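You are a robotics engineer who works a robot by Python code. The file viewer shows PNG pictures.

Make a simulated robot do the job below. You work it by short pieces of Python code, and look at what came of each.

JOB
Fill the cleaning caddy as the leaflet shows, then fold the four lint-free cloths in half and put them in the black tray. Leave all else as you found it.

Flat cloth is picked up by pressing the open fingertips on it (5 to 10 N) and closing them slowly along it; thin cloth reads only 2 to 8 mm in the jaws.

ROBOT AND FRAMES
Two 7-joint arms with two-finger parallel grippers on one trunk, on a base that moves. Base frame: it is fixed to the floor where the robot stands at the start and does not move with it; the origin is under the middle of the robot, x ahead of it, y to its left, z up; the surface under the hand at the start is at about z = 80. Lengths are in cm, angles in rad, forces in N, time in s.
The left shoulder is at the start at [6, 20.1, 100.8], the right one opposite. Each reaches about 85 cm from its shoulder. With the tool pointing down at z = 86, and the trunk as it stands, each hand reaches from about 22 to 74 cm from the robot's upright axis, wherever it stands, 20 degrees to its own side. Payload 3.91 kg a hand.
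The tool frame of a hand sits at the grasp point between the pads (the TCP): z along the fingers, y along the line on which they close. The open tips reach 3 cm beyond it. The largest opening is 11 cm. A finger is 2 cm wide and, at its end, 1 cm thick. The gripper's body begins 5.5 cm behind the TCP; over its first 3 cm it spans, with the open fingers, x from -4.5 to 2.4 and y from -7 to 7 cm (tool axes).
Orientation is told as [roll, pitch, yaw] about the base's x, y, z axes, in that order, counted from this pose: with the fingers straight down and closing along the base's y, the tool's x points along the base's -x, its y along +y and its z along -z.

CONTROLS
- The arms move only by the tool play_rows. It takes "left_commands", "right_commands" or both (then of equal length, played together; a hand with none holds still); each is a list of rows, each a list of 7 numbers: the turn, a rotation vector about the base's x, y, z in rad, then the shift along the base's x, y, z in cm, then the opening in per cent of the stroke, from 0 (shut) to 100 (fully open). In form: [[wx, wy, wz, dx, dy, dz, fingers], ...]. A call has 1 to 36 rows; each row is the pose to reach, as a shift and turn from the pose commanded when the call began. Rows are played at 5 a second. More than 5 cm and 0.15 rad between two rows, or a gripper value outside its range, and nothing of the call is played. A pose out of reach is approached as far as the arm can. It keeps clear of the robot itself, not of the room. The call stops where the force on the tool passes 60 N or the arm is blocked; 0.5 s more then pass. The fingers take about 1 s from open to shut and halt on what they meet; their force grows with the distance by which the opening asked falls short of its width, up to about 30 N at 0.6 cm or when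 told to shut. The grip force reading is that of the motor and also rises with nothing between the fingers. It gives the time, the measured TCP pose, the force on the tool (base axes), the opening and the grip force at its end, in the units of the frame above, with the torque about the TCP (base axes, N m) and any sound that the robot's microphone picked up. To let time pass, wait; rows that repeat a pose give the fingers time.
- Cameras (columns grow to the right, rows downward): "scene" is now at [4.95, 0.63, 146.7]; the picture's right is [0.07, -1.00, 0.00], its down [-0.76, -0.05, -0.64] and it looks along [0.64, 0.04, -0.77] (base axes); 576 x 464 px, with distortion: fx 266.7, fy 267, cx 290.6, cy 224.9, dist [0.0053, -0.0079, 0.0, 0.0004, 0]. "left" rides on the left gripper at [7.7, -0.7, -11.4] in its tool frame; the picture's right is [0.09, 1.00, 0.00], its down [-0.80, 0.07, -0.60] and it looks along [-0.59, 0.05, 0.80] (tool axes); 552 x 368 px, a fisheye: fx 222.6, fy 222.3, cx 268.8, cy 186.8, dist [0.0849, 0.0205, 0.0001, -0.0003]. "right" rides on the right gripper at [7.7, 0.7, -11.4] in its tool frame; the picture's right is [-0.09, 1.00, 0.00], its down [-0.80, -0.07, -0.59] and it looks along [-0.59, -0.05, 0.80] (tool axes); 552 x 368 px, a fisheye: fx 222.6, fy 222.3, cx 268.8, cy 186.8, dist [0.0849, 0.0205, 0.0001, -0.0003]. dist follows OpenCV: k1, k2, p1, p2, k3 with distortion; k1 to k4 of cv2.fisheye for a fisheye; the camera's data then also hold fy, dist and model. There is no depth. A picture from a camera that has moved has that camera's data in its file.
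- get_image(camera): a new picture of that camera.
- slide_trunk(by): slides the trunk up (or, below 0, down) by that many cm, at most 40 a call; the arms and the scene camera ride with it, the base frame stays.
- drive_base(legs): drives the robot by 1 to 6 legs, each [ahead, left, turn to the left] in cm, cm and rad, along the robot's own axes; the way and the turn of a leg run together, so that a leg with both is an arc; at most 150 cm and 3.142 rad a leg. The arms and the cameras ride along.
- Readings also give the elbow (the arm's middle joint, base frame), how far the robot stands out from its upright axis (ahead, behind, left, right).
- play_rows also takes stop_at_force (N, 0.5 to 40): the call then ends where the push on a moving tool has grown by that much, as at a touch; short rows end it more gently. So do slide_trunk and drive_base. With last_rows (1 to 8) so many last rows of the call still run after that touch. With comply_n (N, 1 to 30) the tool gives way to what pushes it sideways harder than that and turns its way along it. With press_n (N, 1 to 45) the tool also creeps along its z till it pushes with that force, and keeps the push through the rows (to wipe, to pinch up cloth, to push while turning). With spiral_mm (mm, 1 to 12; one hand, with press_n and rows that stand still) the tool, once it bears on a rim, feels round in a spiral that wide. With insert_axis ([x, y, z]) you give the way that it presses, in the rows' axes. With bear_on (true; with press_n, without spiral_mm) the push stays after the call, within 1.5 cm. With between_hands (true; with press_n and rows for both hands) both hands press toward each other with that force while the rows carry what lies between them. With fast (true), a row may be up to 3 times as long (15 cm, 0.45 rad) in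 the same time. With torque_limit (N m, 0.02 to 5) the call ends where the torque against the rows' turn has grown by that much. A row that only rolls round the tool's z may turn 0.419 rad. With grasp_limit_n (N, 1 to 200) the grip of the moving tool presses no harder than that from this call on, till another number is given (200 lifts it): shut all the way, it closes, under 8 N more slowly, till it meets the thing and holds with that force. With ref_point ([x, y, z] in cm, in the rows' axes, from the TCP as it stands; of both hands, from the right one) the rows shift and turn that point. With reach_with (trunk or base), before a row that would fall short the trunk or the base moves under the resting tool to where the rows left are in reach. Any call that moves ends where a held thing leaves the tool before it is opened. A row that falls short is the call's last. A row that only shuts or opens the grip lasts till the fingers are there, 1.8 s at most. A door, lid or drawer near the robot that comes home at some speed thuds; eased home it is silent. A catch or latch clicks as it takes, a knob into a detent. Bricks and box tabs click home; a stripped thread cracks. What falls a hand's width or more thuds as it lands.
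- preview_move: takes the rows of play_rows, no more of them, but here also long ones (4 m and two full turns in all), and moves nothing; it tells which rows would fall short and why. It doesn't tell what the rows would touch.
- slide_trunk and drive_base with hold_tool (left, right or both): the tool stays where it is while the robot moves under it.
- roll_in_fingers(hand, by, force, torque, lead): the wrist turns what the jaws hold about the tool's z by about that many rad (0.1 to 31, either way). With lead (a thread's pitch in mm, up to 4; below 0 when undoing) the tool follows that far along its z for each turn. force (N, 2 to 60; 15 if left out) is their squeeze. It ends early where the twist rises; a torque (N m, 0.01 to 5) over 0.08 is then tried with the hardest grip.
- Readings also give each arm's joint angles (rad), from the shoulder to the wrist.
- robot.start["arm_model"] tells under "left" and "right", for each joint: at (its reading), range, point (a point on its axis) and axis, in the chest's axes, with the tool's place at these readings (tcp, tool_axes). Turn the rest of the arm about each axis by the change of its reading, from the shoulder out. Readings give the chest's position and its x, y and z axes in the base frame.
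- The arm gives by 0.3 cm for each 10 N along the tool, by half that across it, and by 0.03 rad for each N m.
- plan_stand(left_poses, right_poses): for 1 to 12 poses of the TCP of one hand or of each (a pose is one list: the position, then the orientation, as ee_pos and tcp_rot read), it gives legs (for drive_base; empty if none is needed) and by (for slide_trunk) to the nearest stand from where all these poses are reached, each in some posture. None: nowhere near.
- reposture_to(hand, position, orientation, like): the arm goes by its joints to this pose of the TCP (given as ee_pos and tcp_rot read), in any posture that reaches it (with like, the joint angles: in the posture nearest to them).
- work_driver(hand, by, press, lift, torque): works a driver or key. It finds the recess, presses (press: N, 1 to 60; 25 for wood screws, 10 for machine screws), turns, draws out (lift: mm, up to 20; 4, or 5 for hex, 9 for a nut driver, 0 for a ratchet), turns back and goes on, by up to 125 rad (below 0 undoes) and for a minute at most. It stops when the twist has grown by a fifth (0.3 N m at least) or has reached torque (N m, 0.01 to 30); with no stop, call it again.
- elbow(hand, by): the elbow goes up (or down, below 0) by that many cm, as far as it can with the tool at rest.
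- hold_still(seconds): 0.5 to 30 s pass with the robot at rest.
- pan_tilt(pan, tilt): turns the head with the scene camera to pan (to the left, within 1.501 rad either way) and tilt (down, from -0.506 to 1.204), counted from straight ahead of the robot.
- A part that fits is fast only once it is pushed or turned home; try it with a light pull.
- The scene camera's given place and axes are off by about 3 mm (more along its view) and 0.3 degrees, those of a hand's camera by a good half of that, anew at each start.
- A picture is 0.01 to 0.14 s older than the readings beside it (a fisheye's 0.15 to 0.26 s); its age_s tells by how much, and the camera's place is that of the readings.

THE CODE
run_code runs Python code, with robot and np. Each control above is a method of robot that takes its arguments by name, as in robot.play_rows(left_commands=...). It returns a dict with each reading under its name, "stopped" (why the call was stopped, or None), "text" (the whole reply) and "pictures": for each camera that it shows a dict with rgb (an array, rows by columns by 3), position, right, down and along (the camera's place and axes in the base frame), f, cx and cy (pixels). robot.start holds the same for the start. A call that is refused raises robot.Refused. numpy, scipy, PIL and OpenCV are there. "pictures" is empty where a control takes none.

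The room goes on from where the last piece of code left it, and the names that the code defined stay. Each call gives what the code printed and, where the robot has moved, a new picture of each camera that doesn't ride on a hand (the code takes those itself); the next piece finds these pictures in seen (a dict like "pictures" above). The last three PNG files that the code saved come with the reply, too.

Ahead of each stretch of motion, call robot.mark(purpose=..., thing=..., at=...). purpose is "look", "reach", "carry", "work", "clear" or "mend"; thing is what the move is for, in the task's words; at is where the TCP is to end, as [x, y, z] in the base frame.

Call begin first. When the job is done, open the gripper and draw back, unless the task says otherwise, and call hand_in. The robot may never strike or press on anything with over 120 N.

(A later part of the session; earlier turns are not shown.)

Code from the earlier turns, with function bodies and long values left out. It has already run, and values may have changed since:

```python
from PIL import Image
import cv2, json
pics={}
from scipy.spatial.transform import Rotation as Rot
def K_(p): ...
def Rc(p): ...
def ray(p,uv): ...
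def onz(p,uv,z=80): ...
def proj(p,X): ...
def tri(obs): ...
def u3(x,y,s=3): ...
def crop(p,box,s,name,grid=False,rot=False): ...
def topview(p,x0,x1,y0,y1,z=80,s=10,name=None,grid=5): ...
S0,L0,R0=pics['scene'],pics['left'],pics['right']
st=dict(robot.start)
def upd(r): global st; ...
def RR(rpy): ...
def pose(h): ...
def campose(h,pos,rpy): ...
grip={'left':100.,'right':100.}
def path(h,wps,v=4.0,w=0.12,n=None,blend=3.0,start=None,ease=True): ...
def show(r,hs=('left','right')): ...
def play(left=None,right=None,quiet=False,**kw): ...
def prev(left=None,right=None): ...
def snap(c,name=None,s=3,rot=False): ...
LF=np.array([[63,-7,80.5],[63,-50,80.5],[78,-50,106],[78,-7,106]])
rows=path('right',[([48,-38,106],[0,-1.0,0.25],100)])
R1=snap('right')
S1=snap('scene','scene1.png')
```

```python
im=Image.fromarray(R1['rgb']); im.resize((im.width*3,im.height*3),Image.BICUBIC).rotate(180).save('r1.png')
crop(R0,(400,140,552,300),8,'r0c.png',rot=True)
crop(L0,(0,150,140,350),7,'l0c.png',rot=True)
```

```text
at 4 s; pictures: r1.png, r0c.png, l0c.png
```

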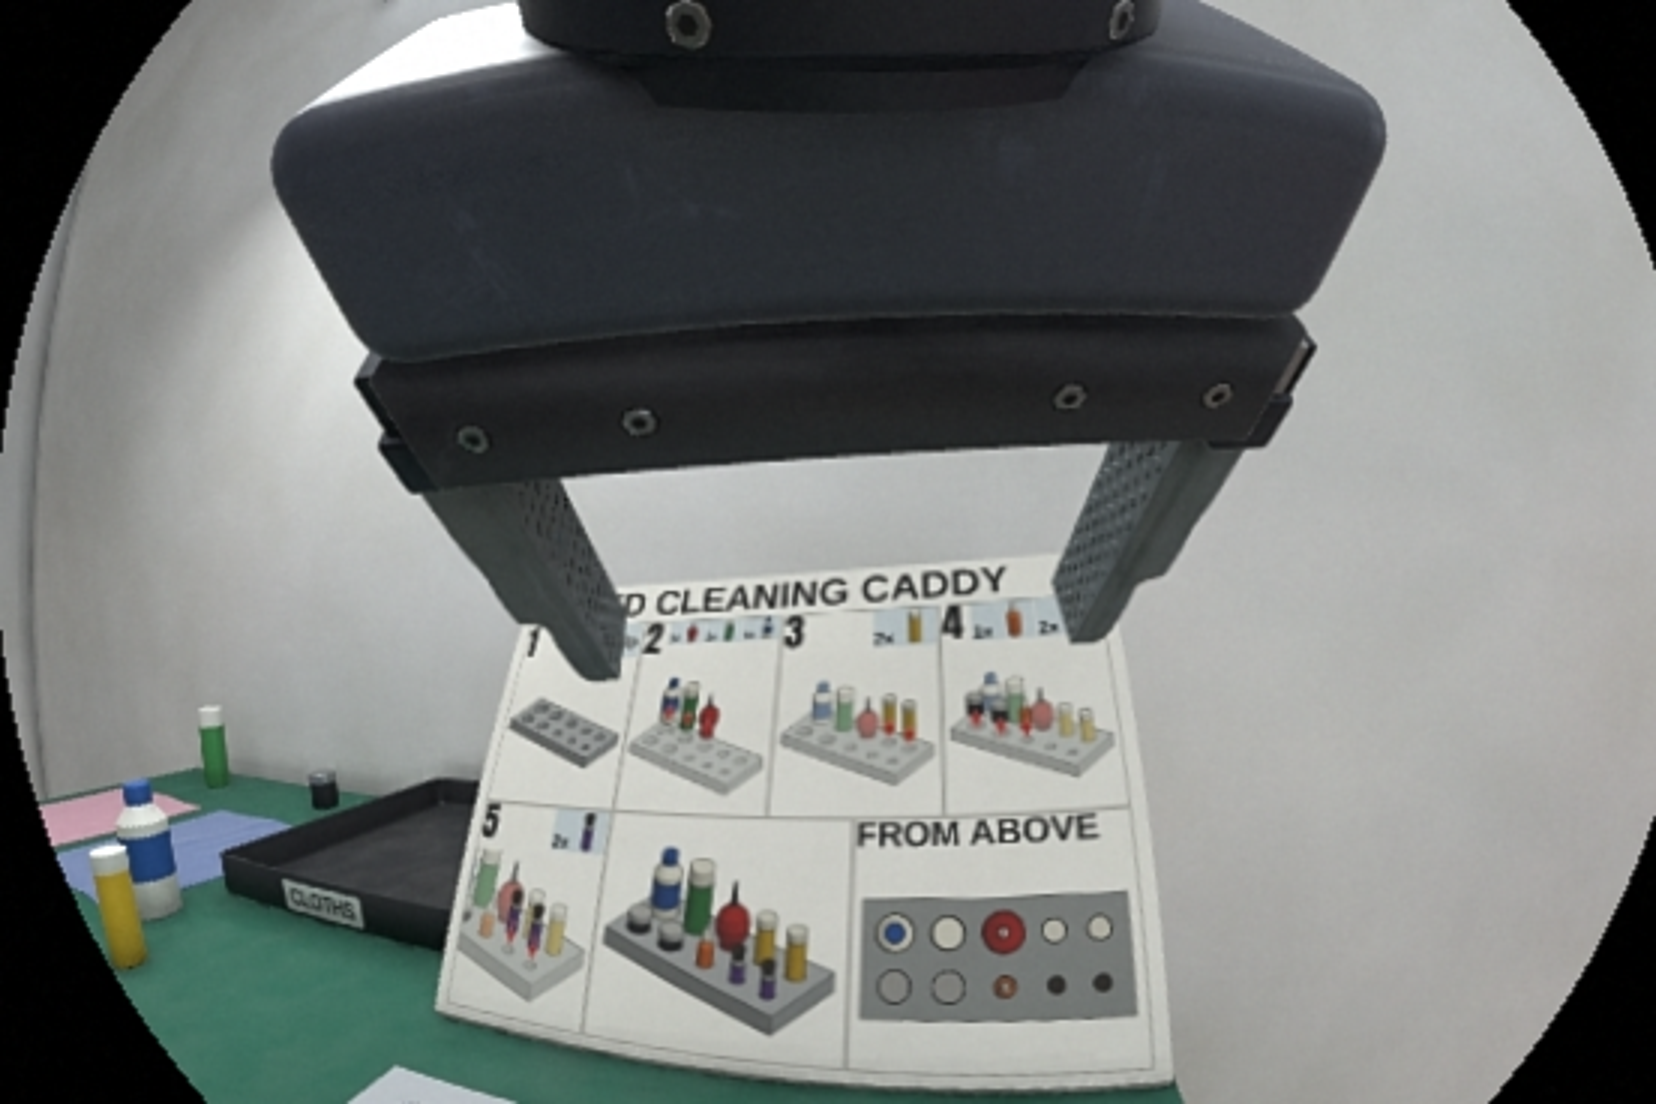

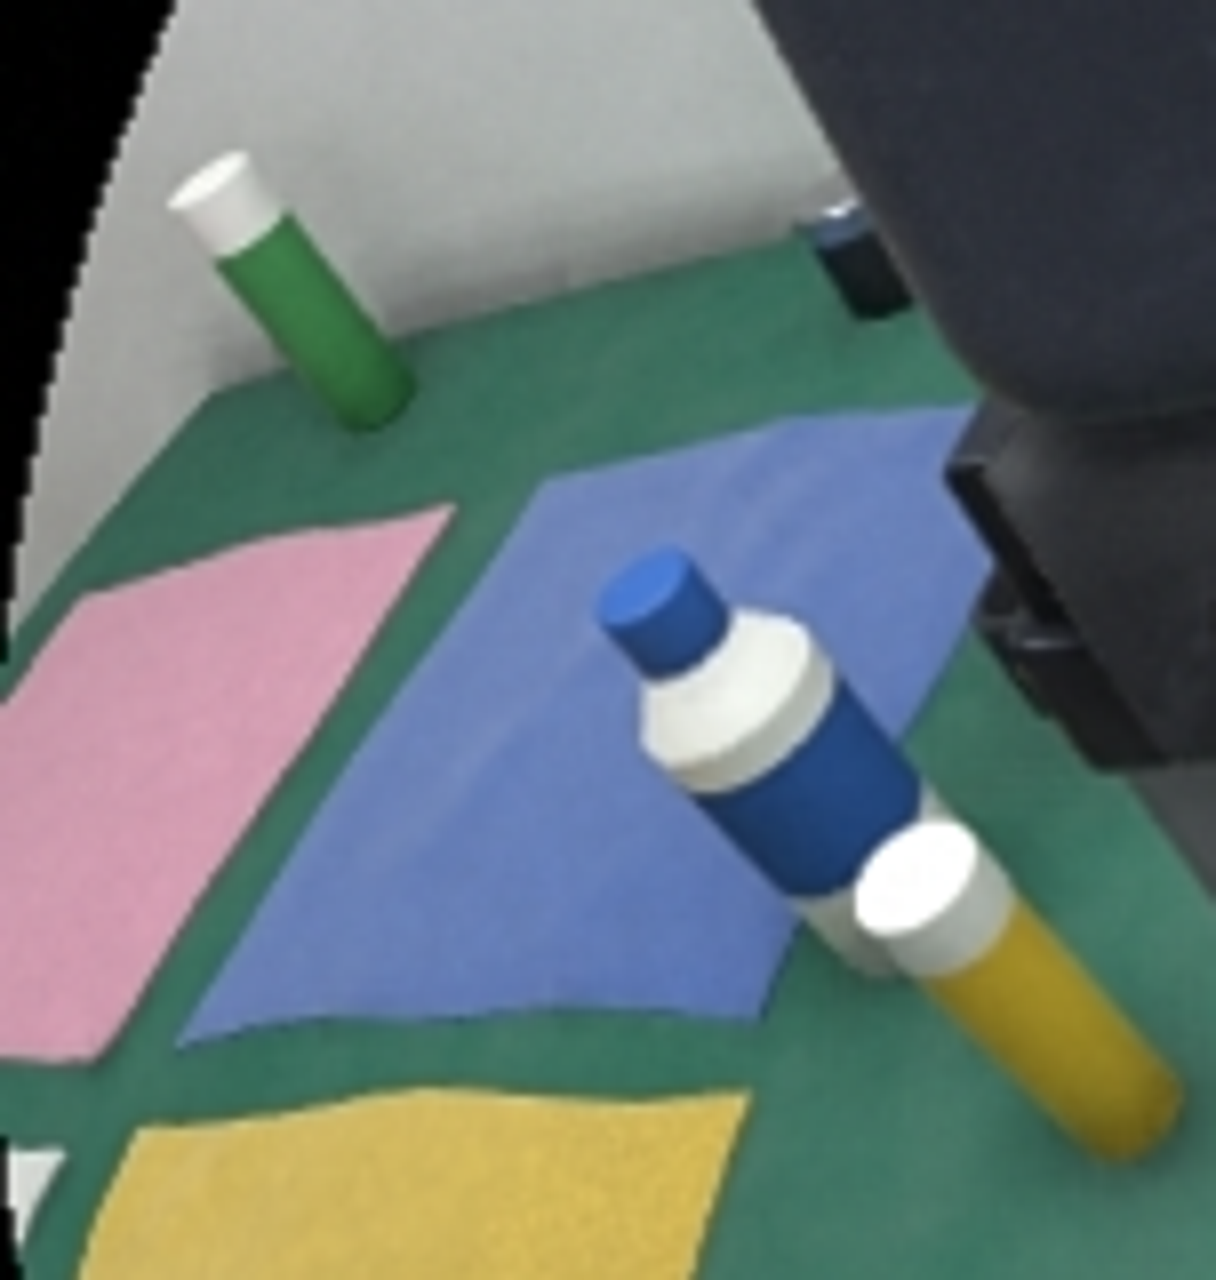

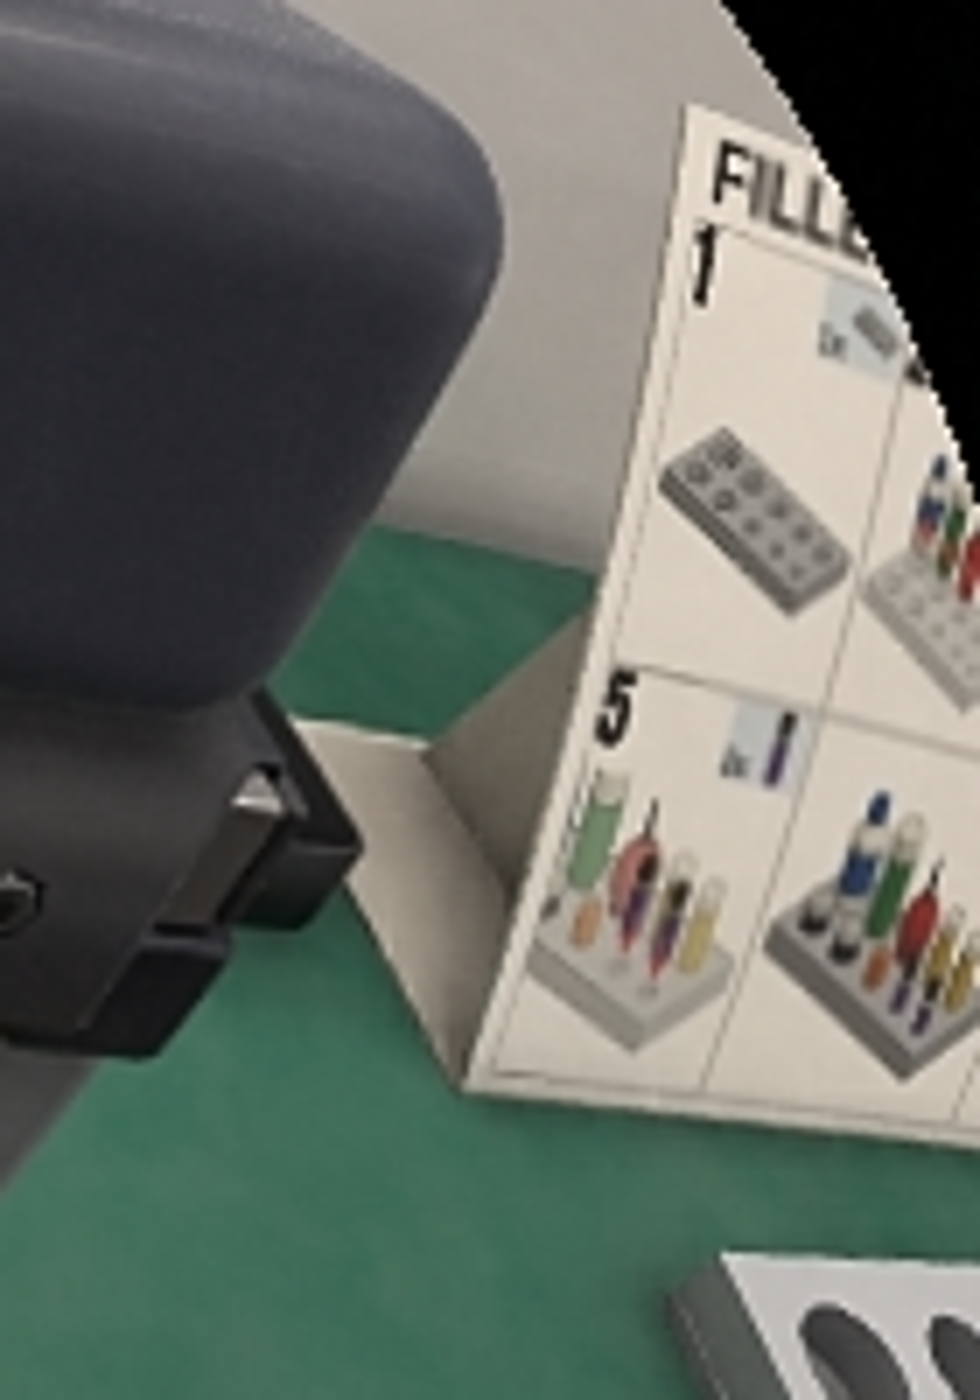

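```python
robot.mark(purpose='look',thing='blower',at=st['right_ee_pos'])
r=upd(robot.pan_tilt(pan=-1.0,tilt=0.75)); show(r,[])
S2=snap('scene','s2.png',2)
```

```text
t 5.3 stopped=None
at 5 s; pictures: scene, s2.png
```

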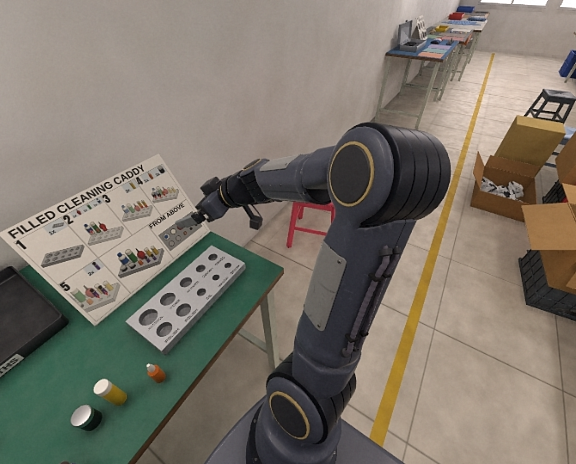

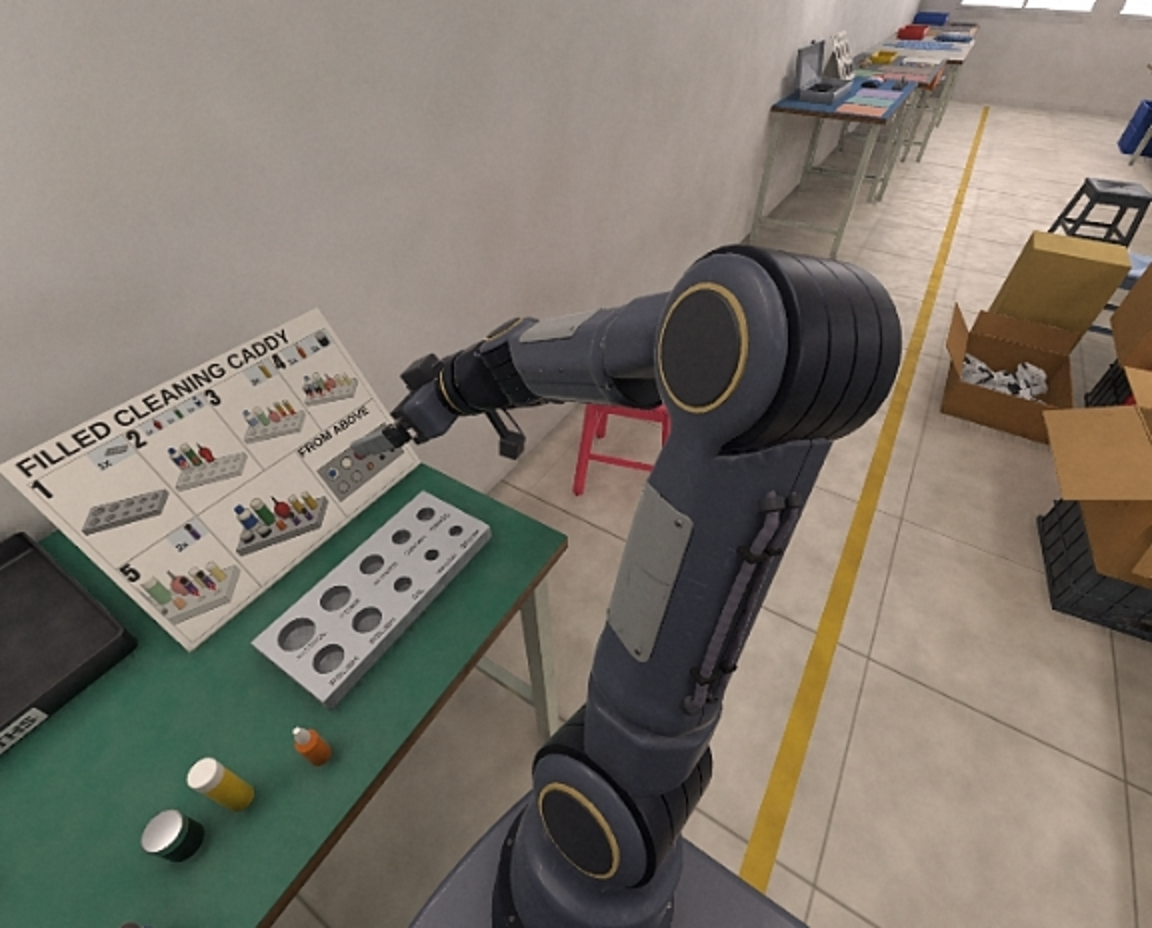

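```python
r=upd(robot.pan_tilt(pan=0.95,tilt=0.85)); show(r,[])
S3=snap('scene','s3.png',2)
```

```text
t 7.6 stopped=None
at 8 s; pictures: scene, s3.png
```

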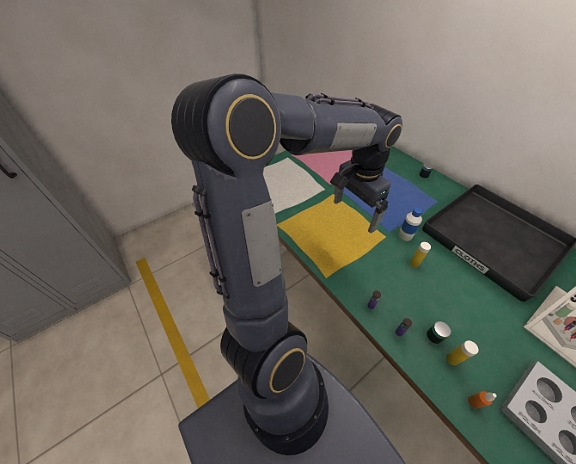

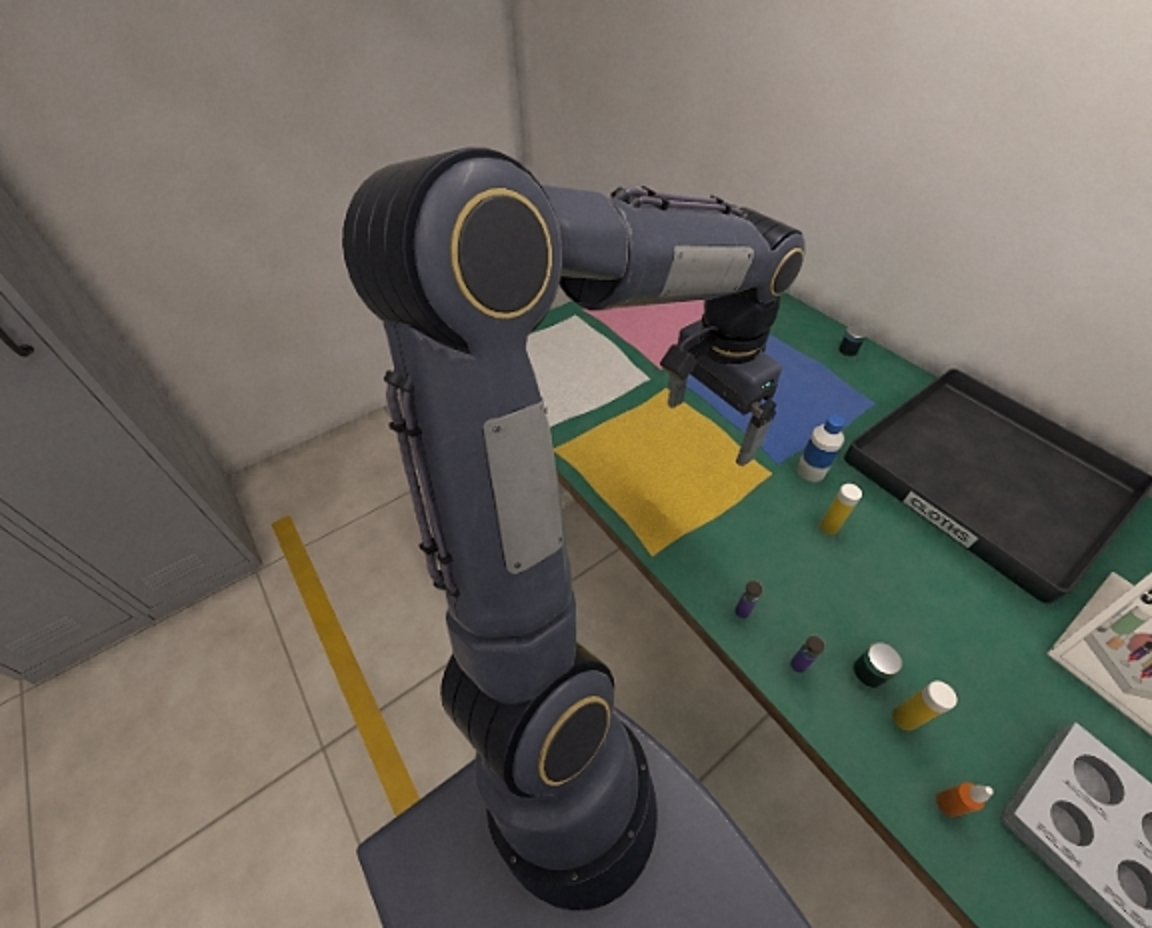

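```python
print('locker',onz(S3,[u3(258,572,2),u3(25,685,2),u3(228,478,2),u3(385,408,2)],0).round(0))
print('legs',onz(S1,[u3(1165,1130),u3(390,1080)],0).round(0), onz(S2,[u3(575,495,2)],0).round(0))
print('chest front',[onz(S1,[u3(830,1108)],z).round(1) for z in (75,80,85)])
print('chest corner',[onz(S3,[u3(358,848,2),u3(620,712,2)],z).round(1) for z in (75,80,85)])
# base in left cam
print('base',[onz(L0,[u3(560,42)],z).round(1) for z in (15,25,35)])
def r3(x,y): return u3(1656-1-x,1104-1-y)
print('foam top',tri([(R0,u3(1578,831)),(R1,r3(210,709))]),'foam base',tri([(R0,u3(1515,750)),(R1,r3(216,783))]), onz(R1,[r3(216,783)],80),onz(R0,[u3(1515,750)],80))
print('polish2',tri([(S1,u3(590,450)),(R1,r3(322,773))]), onz(S1,[u3(596,476)],80))
print('alc',tri([(S1,u3(631,572)),(R0,u3(1413,678)),(R1,r3(136,783))]))
print('leaflet top',tri([(S1,u3(1003,367)),(L0,u3(125,1003))]))
print('table corners',onz(S1,[u3(1504,975),u3(10,900),u3(700,450),u3(975,459)],80).round(1))
print('tray',tri([(S1,u3(677,590)),(R1,r3(222,855))]),tri([(S1,u3(721,432)),(R1,r3(440,779))]))
```

```text
locker [[-32. 129.   0.]
 [-92. 130.   0.]
 [-32. 173.   0.]
 [ 27. 175.   0.]]
legs [[ 35. -45.   0.]
 [ 34.  84.   0.]] [  76. -118.    0.]
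chest front [array([19.6,  5. , 75. ]), array([18.5,  4.7, 80. ]), array([17.5,  4.4, 85. ])]
chest corner [array([[-14.7,  25.3,  75. ],
       [ 17. ,  19.5,  75. ]]), array([[-13.5,  24. ,  80. ],
       [ 15.9,  18.6,  80. ]]), array([[-12.4,  22.6,  85. ],
       [ 14.9,  17.7,  85. ]])]
base [array([24.5,  0.7, 15. ]), array([25.4,  4.1, 25. ]), array([26.3,  7.5, 35. ])]
foam top (array([92.58, 71.79, 92.38]), [array([0. , 0.5]), array([ 0.2, -0.3])]) foam base (array([92.09, 71.32, 81.2 ]), [array([-0. , -0.1]), array([-0. ,  0.1])]) [94.83731932 76.69941665 80.        ] [94.33562818 74.30227204 80.        ]
polish2 (array([93.11, 44.09, 84.99]), [array([ 0. , -0.1]), array([ 0., -0.])]) [94.21999641 44.96383981 80.        ]
alc (array([62.55, 28.66, 91.95]), [array([0.4, 0.6]), array([1.7, 1.5]), array([-0.3, -0.6])])
leaflet top (array([ 77.6 ,  -7.1 , 106.75]), [array([0.3, 1. ]), array([0.2, 1.4])])
table corners [[ 32.2 -50.   80. ]
 [ 29.8  79.   80. ]
 [101.3  31.9  80. ]
 [101.8  -7.2  80. ]]
tray (array([68.74, 27.03, 84.02]), [array([ 0. , -0.2]), array([ 0.2, -0.2])]) (array([99.62, 28.02, 84.03]), [array([-0.1,  0.3]), array([-0.2,  0.3])])
at 8 s; pictures: none, as the robot has not moved
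```

```python
a=topview(L0,55,110,-60,40,s=8); b=topview(R0,55,110,-60,40,s=8); c=topview(S1,55,110,-60,40,s=8)
Image.fromarray(np.vstack([a,b,c])).save('behind.png')
crop(R0,(0,90,120,230),8,'stool.png',rot=True)
```

```text
at 8 s; pictures: behind.png, stool.png
```

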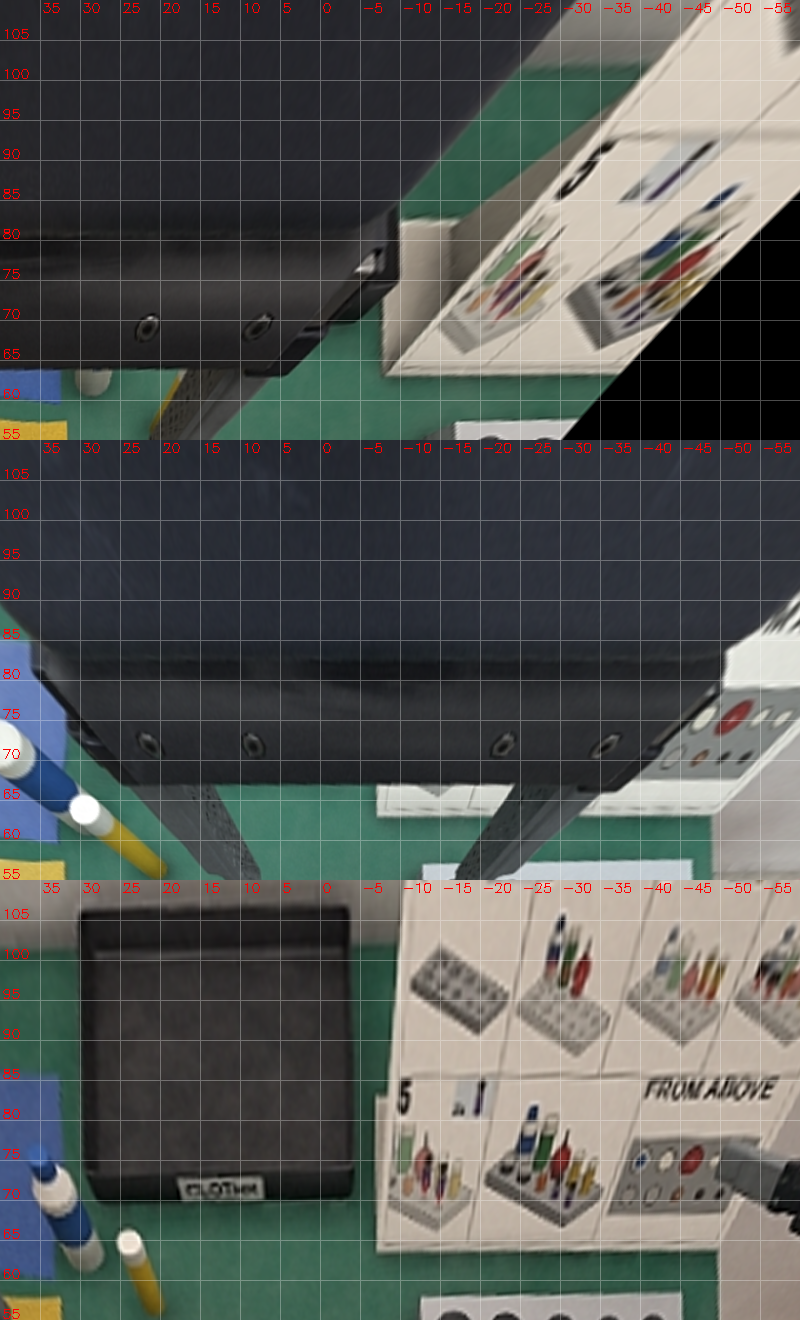

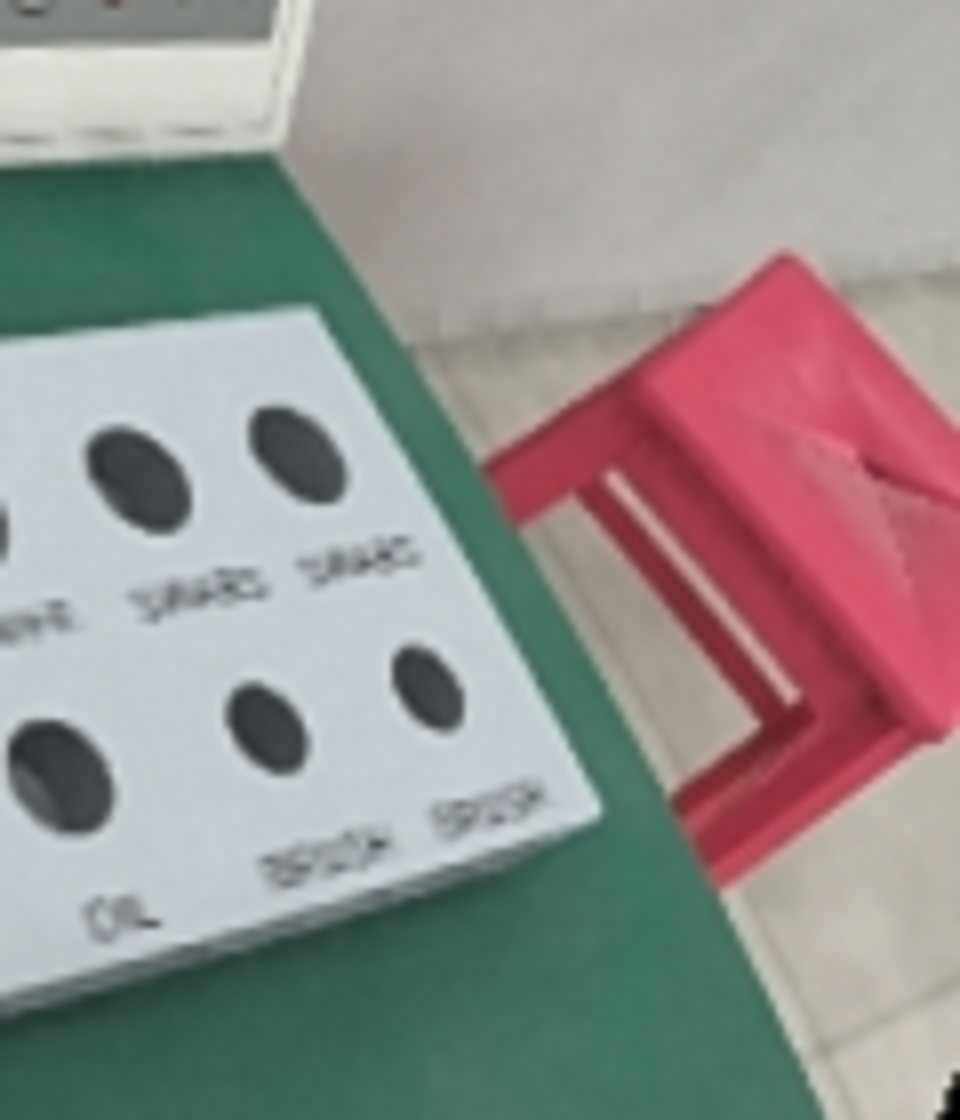

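```python
robot.mark(purpose='reach',thing='alcohol bottle',at=[62.5,28.8,98])
upd(robot.pan_tilt(pan=0.05,tilt=0.87))
rows=path('left',[([62.5,28.8,98],[0,0,0],70)])
r=play(left=rows)
L1=snap('left','l1.png',3,rot=True)
```

```text
t 12.0 stopped=None
 left pos [62.42, 28.9, 98.07] rot [-0.002, -0.002, 0.0] F [0.0, 0.2, -0.4] op 7.6 ff 0.0 elbow [31.1, 28.8, 121.7]
 left joints allow a turn about the tool's z of: [3.142, -3.316]
at 12 s; pictures: scene, l1.png
```

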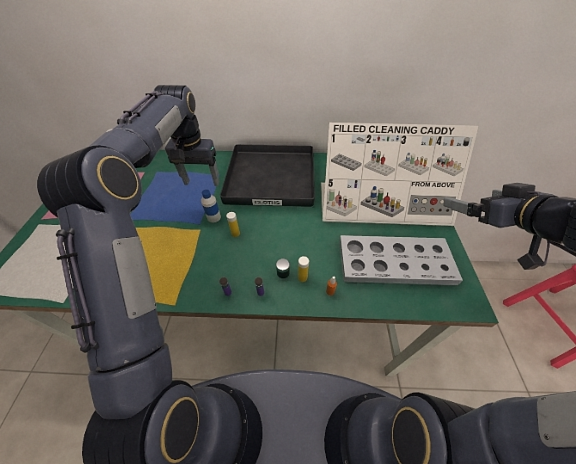

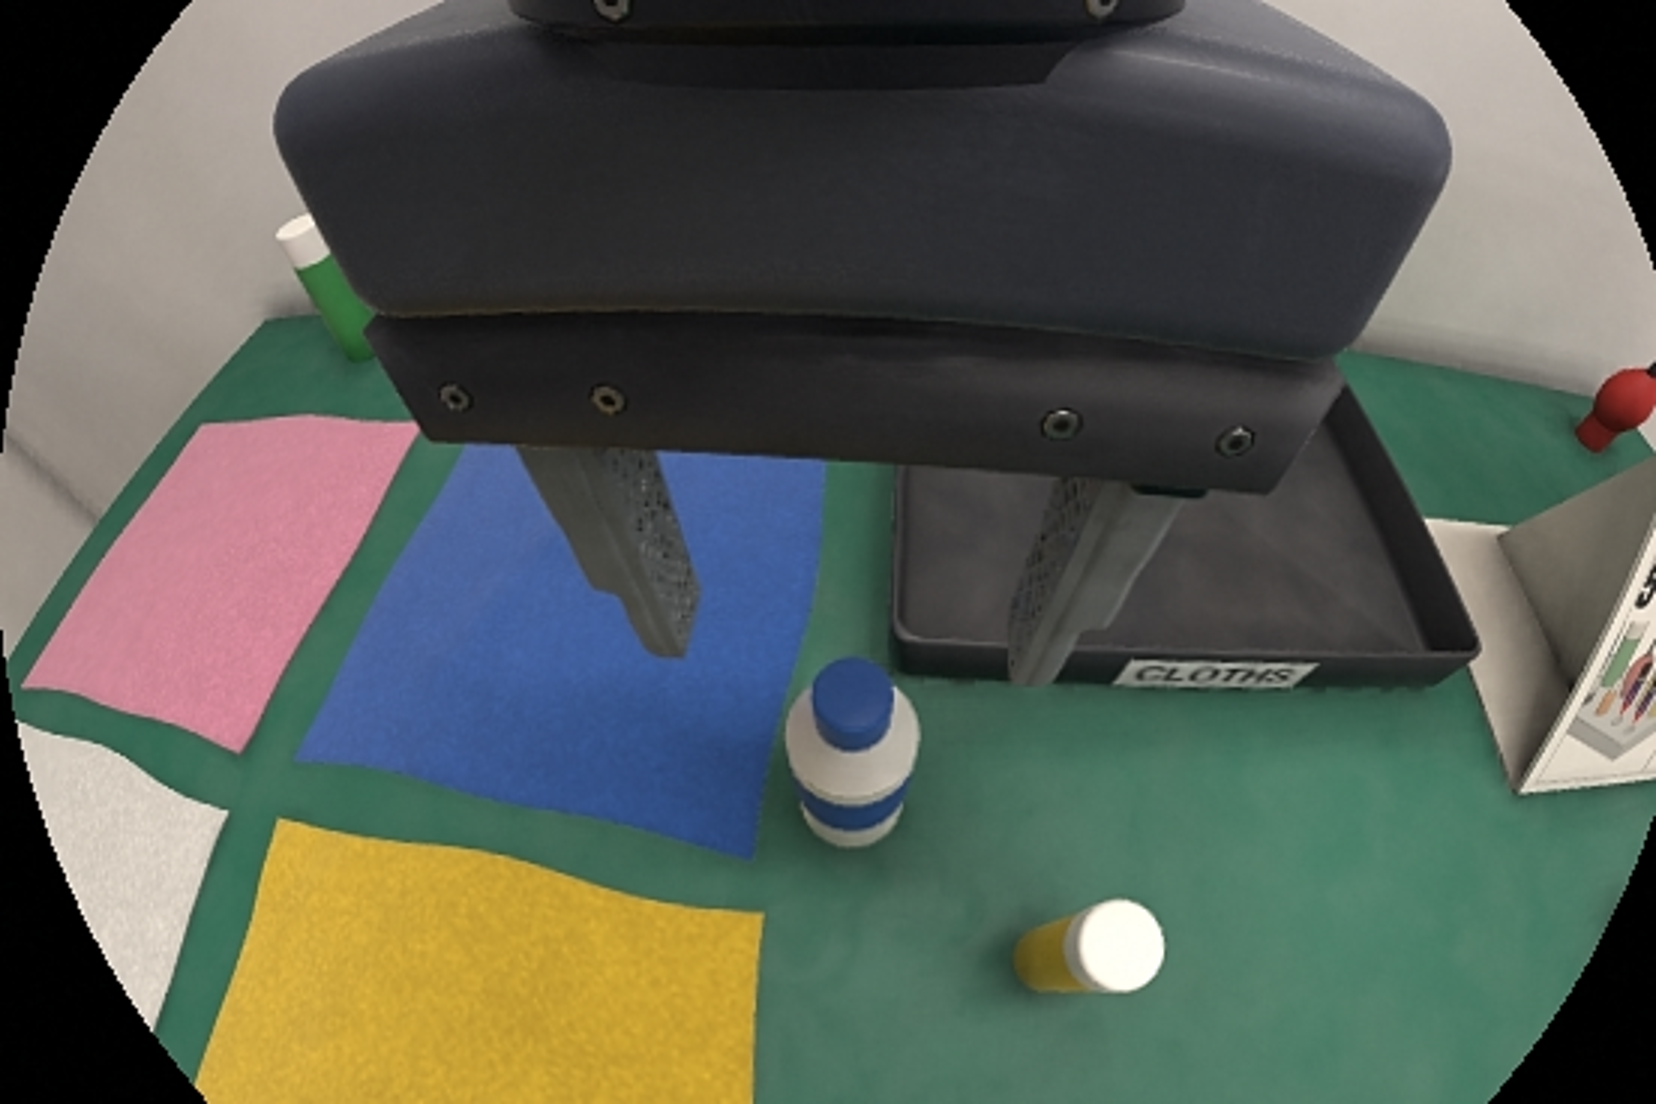

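```python
from scipy.optimize import minimize, least_squares
from scipy.ndimage import map_coordinates, gaussian_filter
print('blower',onz(L1,[r3(1592,442)],80).round(1), 'foam',tri([(R0,u3(1578,831)),(R1,r3(210,709)),(L1,r3(297,227))]))
def circ(c,r,n=72,a0=0,a1=2*np.pi):
    a=np.linspace(a0,a1,n); return np.c_[c[0]+r*np.cos(a),c[1]+r*np.sin(a),np.full(n,c[2])]
def overlay(p,curves,name,s=8,margin=20,box=None,rot=None):
    uvs=[proj(p,c).reshape(-1,2) for c in curves]
    if box is None:
        A=np.vstack(uvs); H,W=p['rgb'].shape[:2]
        box=(max(0,int(A[:,0].min()-margin)),max(0,int(A[:,1].min()-margin)),min(W,int(A[:,0].max()+margin)),min(H,int(A[:,1].max()+margin)))
    im=np.array(Image.fromarray(p['rgb']).crop(box).resize(((box[2]-box[0])*s,(box[3]-box[1])*s),Image.BICUBIC))
    for i,uv in enumerate(uvs):
        q=((uv-np.array(box[:2])+.5)*s-.5)
        for x,y in q: cv2.circle(im,(int(round(x)),int(round(y))),1,[(255,0,0),(0,255,255),(255,0,255),(255,255,0)][i%4],-1)
    im=Image.fromarray(im)
    if rot is None: rot=p['model']=='fisheye'
    if rot: im=im.rotate(180)
    if name: im.save(name)
    return im
def samp(p,uv):
    if '_f' not in p: p['_f']=[gaussian_filter(p['rgb'][...,i].astype(float),0.5) for i in range(3)]
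    return np.stack([map_coordinates(f,[uv[:,1],uv[:,0]],order=1,mode='nearest') for f in p['_f']],1)
def edgepts(p,c,r,w=0.5,a0=0,a1=2*np.pi,n=48,dark_in=False):
    """pixel edge points found radially round the guessed circle"""
    out=[];rs=np.linspace(r-w,r+w,41)
    for a in np.linspace(a0,a1,n,endpoint=False):
        X=np.c_[c[0]+rs*np.cos(a),c[1]+rs*np.sin(a),np.full(41,c[2])]; uv=proj(p,X); v=samp(p,uv)
        d=np.gradient(v,axis=0); g=d.mean(1) if dark_in else np.linalg.norm(d,axis=1)
        g=gaussian_filter(g,1.5); i=int(np.argmax(g))
        if 1<i<39:
            lo=i;hi=i
            while lo>0 and g[lo-1]>.6*g[i]: lo-=1
            while hi<40 and g[hi+1]>.6*g[i]: hi+=1
            ww=g[lo:hi+1]-.6*g[i]; out.append((uv[lo:hi+1]*ww[:,None]).sum(0)/ww.sum())
    return np.array(out)
def fitcirc(p,c,r,w=0.5,it=3,**kw):
    c=np.array(c,float)
    for k in range(it):
        e=edgepts(p,c,r,w,**kw); X=onz(p,e,c[2])
        s=least_squares(lambda q:np.hypot(X[:,0]-q[0],X[:,1]-q[1])-q[2],[c[0],c[1],r],loss='cauchy',f_scale=0.04)
        c[:2]=s.x[:2];r=s.x[2];w=max(w*.7,0.25)
    return c,r,np.median(np.abs(s.fun))
S4=snap('scene')
hp={'alc':(586,468),'foam':(479,483),'blow':(383,497),'sw1':(308,509),'sw2':(248,518),'po1':(551,355),'po2':(438,376),'oil':(337,398),'br1':(259,416),'br2':(199,431)}
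hr={'alc':2.3,'foam':2.0,'blow':1.7,'sw1':1.45,'sw2':1.45,'po1':2,'po2':2,'oil':1.3,'br1':1.05,'br2':1.05}
for z in (82.5,83):
  print('z',z)
  for k in hp:
    c=onz(R0,[u3(*hp[k])],z)
    a=fitcirc(R0,c,hr[k],dark_in=True); b=fitcirc(S1,c,hr[k],w=.8,dark_in=True); d=fitcirc(S2,c,hr[k],w=.8,dark_in=True)
    print(k,a[0][:2].round(2),round(a[1],2),round(a[2],3),'|',b[0][:2].round(2),round(b[1],2),'|',d[0][:2].round(2),round(d[1],2))
print('alc cap',tri([(S1,u3(631,572)),(R0,u3(1413,678)),(R1,r3(136,783)),(L1,r3(853,694))]))
overlay(L1,[circ([62.6,28.7,92],1.05),circ([62.6,28.7,88.8],2.1),circ([62.6,28.7,80],2.1)],'o.png',s=10)
```

```text
blower [ 94.3 -38.5  80. ] foam (array([92.67, 72.04, 92.3 ]), [array([0.2, 0.3]), array([ 0.2, -0.4]), array([-0.3,  0.5])])
z 82.5
alc [ 51.43 -16.08] 2.29 0.02 | [ 51.87 -16.09] 2.29 | [ 51.81 -15.94] 2.31
foam [ 51.53 -22.25] 1.99 0.014 | [ 51.98 -22.37] 2.0 | [ 51.95 -22.21] 2.01
blow [ 51.63 -28.66] 1.68 0.016 | [ 52.08 -28.86] 1.71 | [ 52.08 -28.72] 1.7
sw1 [ 51.73 -34.47] 1.38 0.021 | [ 52.19 -34.75] 1.39 | [ 52.22 -34.55] 1.38
sw2 [ 51.83 -39.65] 1.37 0.024 | [ 52.33 -39.99] 1.39 | [ 52.35 -39.85] 1.37
po1 [ 45.22 -16.16] 1.9 0.011 | [ 45.55 -16.2 ] 1.92 | [ 45.53 -16.05] 1.9
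po2 [ 45.33 -22.37] 1.89 0.012 | [ 45.68 -22.49] 1.88 | [ 45.68 -22.32] 1.91
oil [ 45.45 -28.78] 1.23 0.017 | [ 45.79 -28.98] 1.24 | [ 45.77 -28.78] 1.24
br1 [ 45.54 -34.57] 1.03 0.021 | [ 45.93 -34.87] 1.04 | [ 45.94 -34.66] 0.98
br2 [ 45.64 -39.77] 1.02 0.015 | [ 46.05 -40.15] 1.03 | [ 46.03 -39.94] 1.0
z 83
alc [ 51.18 -15.86] 2.25 0.02 | [ 51.5  -15.97] 2.27 | [ 51.42 -15.87] 2.29
foam [ 51.27 -21.93] 1.96 0.014 | [ 51.61 -22.2 ] 1.99 | [ 51.56 -22.09] 1.99
blow [ 51.37 -28.23] 1.65 0.016 | [ 51.71 -28.63] 1.69 | [ 51.69 -28.56] 1.69
sw1 [ 51.47 -33.94] 1.35 0.02 | [ 51.82 -34.47] 1.38 | [ 51.83 -34.34] 1.37
sw2 [ 51.57 -39.03] 1.35 0.023 | [ 51.96 -39.68] 1.38 | [ 51.96 -39.59] 1.36
po1 [ 45.07 -15.94] 1.86 0.01 | [ 45.23 -16.07] 1.9 | [ 45.19 -15.98] 1.89
po2 [ 45.18 -22.04] 1.86 0.012 | [ 45.36 -22.31] 1.87 | [ 45.34 -22.2 ] 1.89
oil [ 45.3  -28.34] 1.21 0.017 | [ 45.47 -28.75] 1.23 | [ 45.43 -28.61] 1.23
br1 [ 45.39 -34.04] 1.01 0.021 | [ 45.61 -34.59] 1.03 | [ 45.6  -34.44] 0.98
br2 [ 45.48 -39.15] 1.01 0.014 | [ 45.73 -39.83] 1.02 | [ 45.68 -39.68] 0.99
alc cap (array([62.46, 28.61, 91.97]), [array([0.5, 0.8]), array([1.8, 1.2]), array([-0.1, -0.6]), array([-0.3,  1.4])])
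at 12 s; pictures: o.png
```

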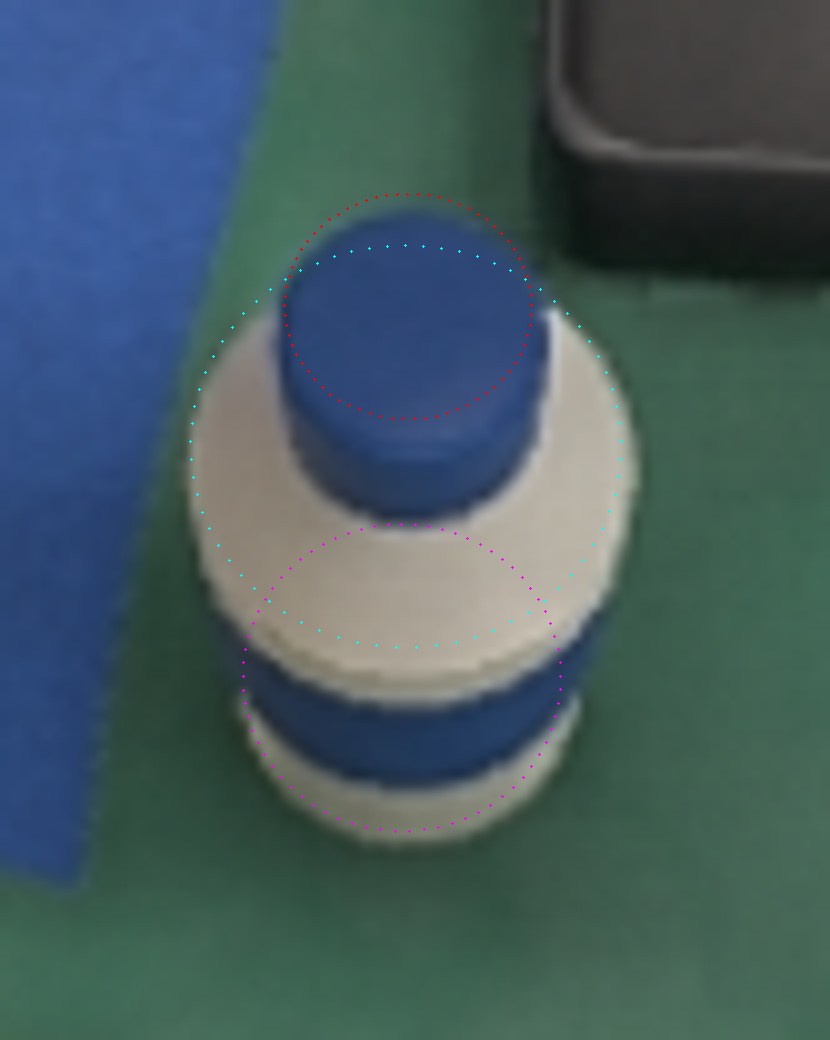

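```python
def subpix(p,uv,w=3):
    g=cv2.cvtColor(p['rgb'],cv2.COLOR_RGB2GRAY).astype(np.float32)
    c=np.array([uv],np.float32).reshape(1,1,2)
    cv2.cornerSubPix(g,c,(w,w),(-1,-1),(3,40,1e-3)); return c.ravel()
for n,a,b in [('yellow far right',u3(738,559),r3(764,913)),('white far right',u3(1181,577),r3(228,811)),('leaflet',u3(222,583),r3(1519,793))]:
    print(n,tri([(L0,a),(L1,b)]),tri([(L0,subpix(L0,a)),(L1,subpix(L1,b))]))
print('blue near right',tri([(L0,u3(749,588)),(L1,r3(753,859))]))
print('pink near left',tri([(L0,u3(1417,624)),(L1,r3(22,687))]))
print(fitcirc(L1,[62.5,28.62,80],2.2,w=.3,a0=np.pi*.6,a1=np.pi*1.4))
print(fitcirc(L1,[62.45,28.62,88.8],2.2,w=.25))
print(fitcirc(L1,[62.45,28.62,91.8],1.15,w=.25,a0=-1.5,a1=1.5))
print('swab2',fitcirc(L1,onz(L1,[r3(1121,944)],89),1.3,w=.25), tri([(L1,r3(1121,944)),(R0,u3(1313,569)),(R1,r3(108,852))]))
```

```text
yellow far right (array([57.17, 31.71, 80.24]), [array([0.1, 0. ]), array([-0.1, -0. ])]) (array([57.18, 31.72, 80.27]), [array([0.2, 0.1]), array([-0.2, -0.1])])
white far right (array([56.24, 60.42, 80.03]), [array([0.1, 0.1]), array([-0.1, -0.1])]) (array([56.21, 60.14, 80.24]), [array([0.1, 0.1]), array([-0.2, -0.2])])
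leaflet (array([62.48, -7.25, 80.71]), [array([-0.1,  0. ]), array([0.1, 0. ])]) (array([62.5 , -7.39, 80.61]), [array([ 0.1, -0. ]), array([-0.1,  0.1])])
blue near right (array([59.35, 32.46, 80.22]), [array([0.2, 0.1]), array([-0.2, -0.1])])
pink near left (array([58.9 , 85.63, 80.14]), [array([-0.2, -0.2]), array([0.3, 0.2])])
(array([62.60221577, 28.62201015, 80.        ]), np.float64(2.2495342983430917), np.float64(0.01236584915591954))
(array([62.19585853, 28.62238247, 88.8       ]), np.float64(2.2167407180761574), np.float64(0.04005283283242145))
(array([62.37949565, 28.6252366 , 91.8       ]), np.float64(1.2123717624570114), np.float64(0.011310531213109654))
swab2 (array([56.07484072, 20.25342288, 89.        ]), np.float64(1.3132822987124018), np.float64(0.00745394584314063)) (array([56.1 , 20.23, 89.04]), [array([-0.6,  0.2]), array([0.6, 0.6]), array([ 0.1, -0.6])])
at 12 s; pictures: none, as the robot has not moved
```

```python
def close(h,lim,g=0,n=1):
    return play(**{h:np.array([[0,0,0,0,0,0,g]]*n,float)},grasp_limit_n=lim)
robot.mark(purpose='reach',thing='alcohol bottle',at=[62.55,28.62,88.3])
r=play(left=path('left',[([62.55,28.62,95],[0,0,0],65),([62.55,28.62,88.3],[0,0,0],56)],v=3))
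r=close('left',12)
L2=snap('left','l2.png',3,rot=True)
prev(left=path('left',[([62.3,28.3,95.5],None,None),([60.5,12,96],None,None),([51.5,-16.1,95],None,None),([51.5,-16.1,92.5],None,None)]))
```

```text
t 13.4 stopped=None
 left pos [62.53, 28.56, 88.25] rot [0.003, 0.004, 0.0] F [0.0, 0.2, 0.2] op 6.31 ff 0.0 elbow [32.9, 29.2, 119.1]
 left joints allow a turn about the tool's z of: [3.316, -3.316]
t 15.0 stopped=None
 left pos [62.5, 28.57, 88.25] rot [0.005, 0.004, 0.0] F [0.0, 0.2, -0.2] op 4.29 ff 9.8 elbow [32.9, 29.2, 119.2]
 left joints allow a turn about the tool's z of: [3.316, -3.316]
every row is in reach
at 15 s; pictures: scene, l2.png
```

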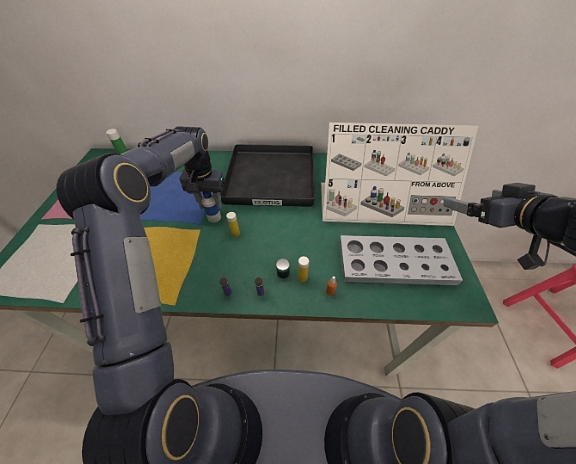

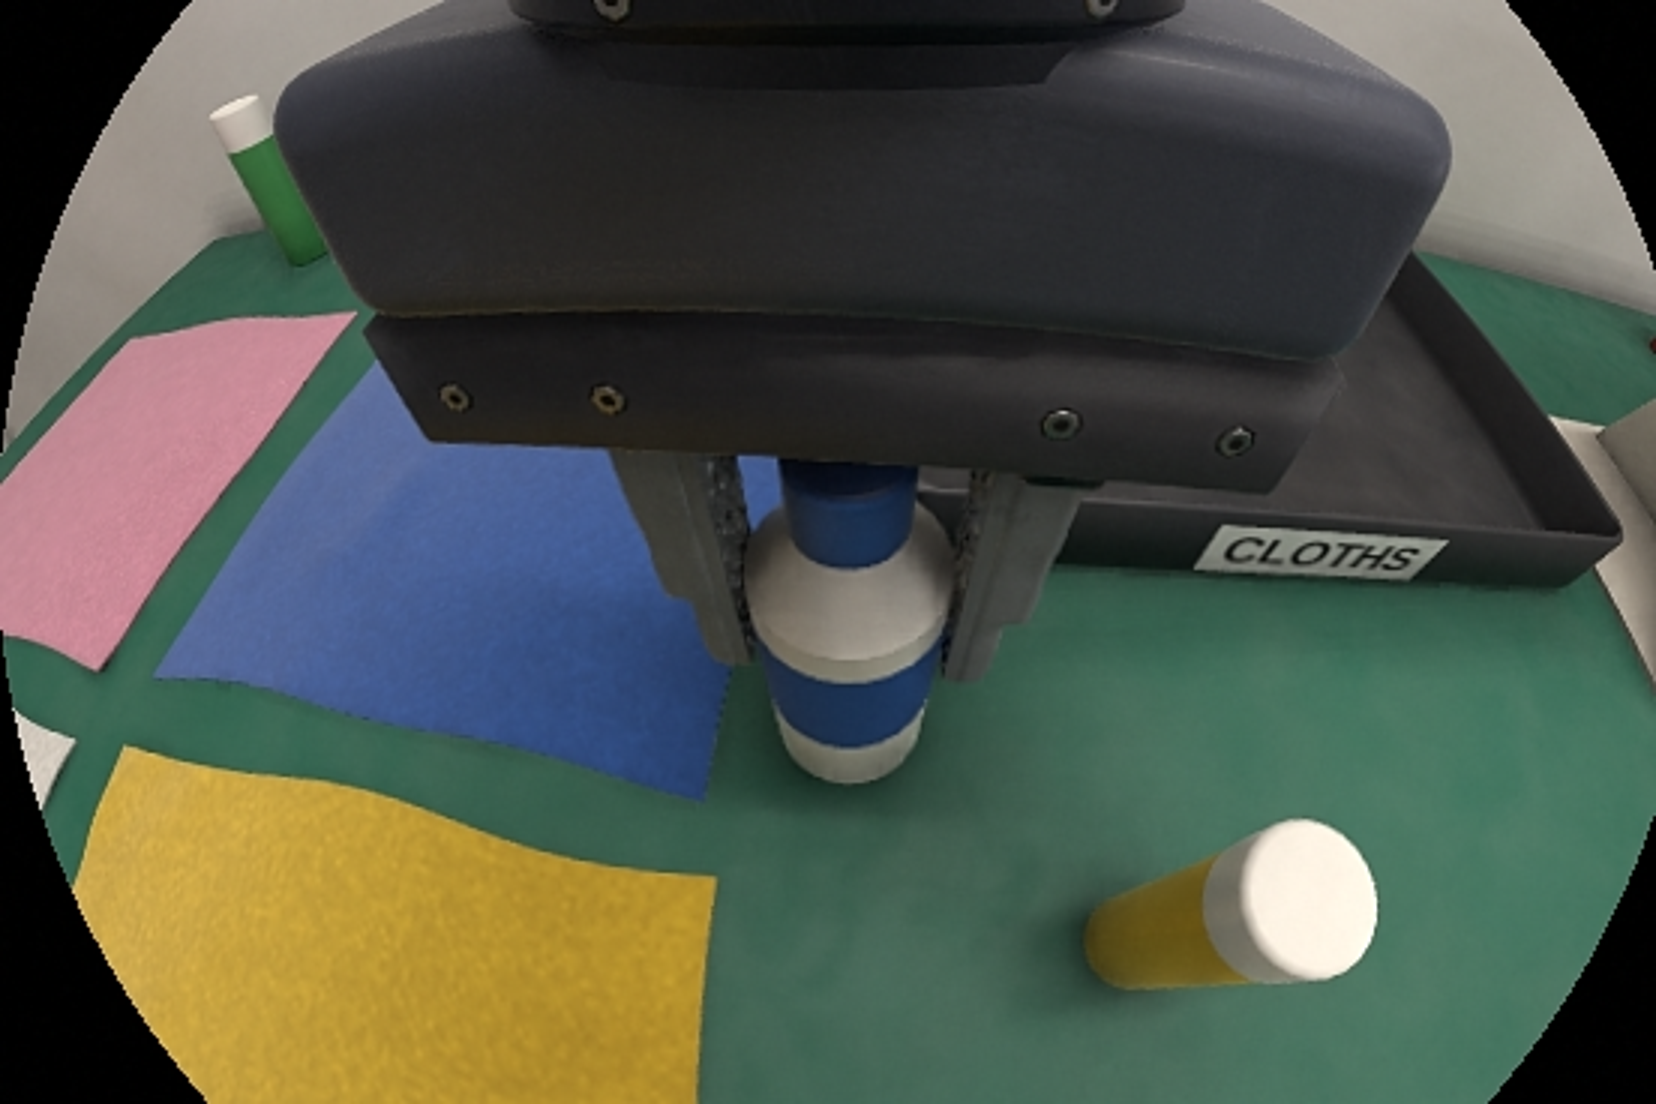

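```python
print(fitcirc(L2,[62.55,28.62,80],2.2,w=.25,a0=np.pi*.65,a1=np.pi*1.35))
Pg,Qg=pose('left')
robot.mark(purpose='carry',thing='alcohol bottle',at=[51.5,-16.1,92.6])
r=play(left=path('left',[([62.5,28.5,95.5],None,None),([60.5,12,96],None,None),([51.5,-16.1,96],None,None),([51.5,-16.1,92.6],None,None)]))
L3=snap('left','l3.png',3,rot=True)
```

```text
(array([62.58927432, 28.48132623, 80.        ]), np.float64(2.1933776880621823), np.float64(0.010134203824321064))
t 19.1 stopped=None
 left pos [51.51, -16.17, 92.62] rot [0.005, 0.005, 0.0] F [0.0, -0.1, -1.5] op 4.26 ff 10.0 elbow [30.4, 6.0, 119.6]
 left joints allow a turn about the tool's z of: [4.014, -2.443]
at 19 s; pictures: scene, l3.png
```

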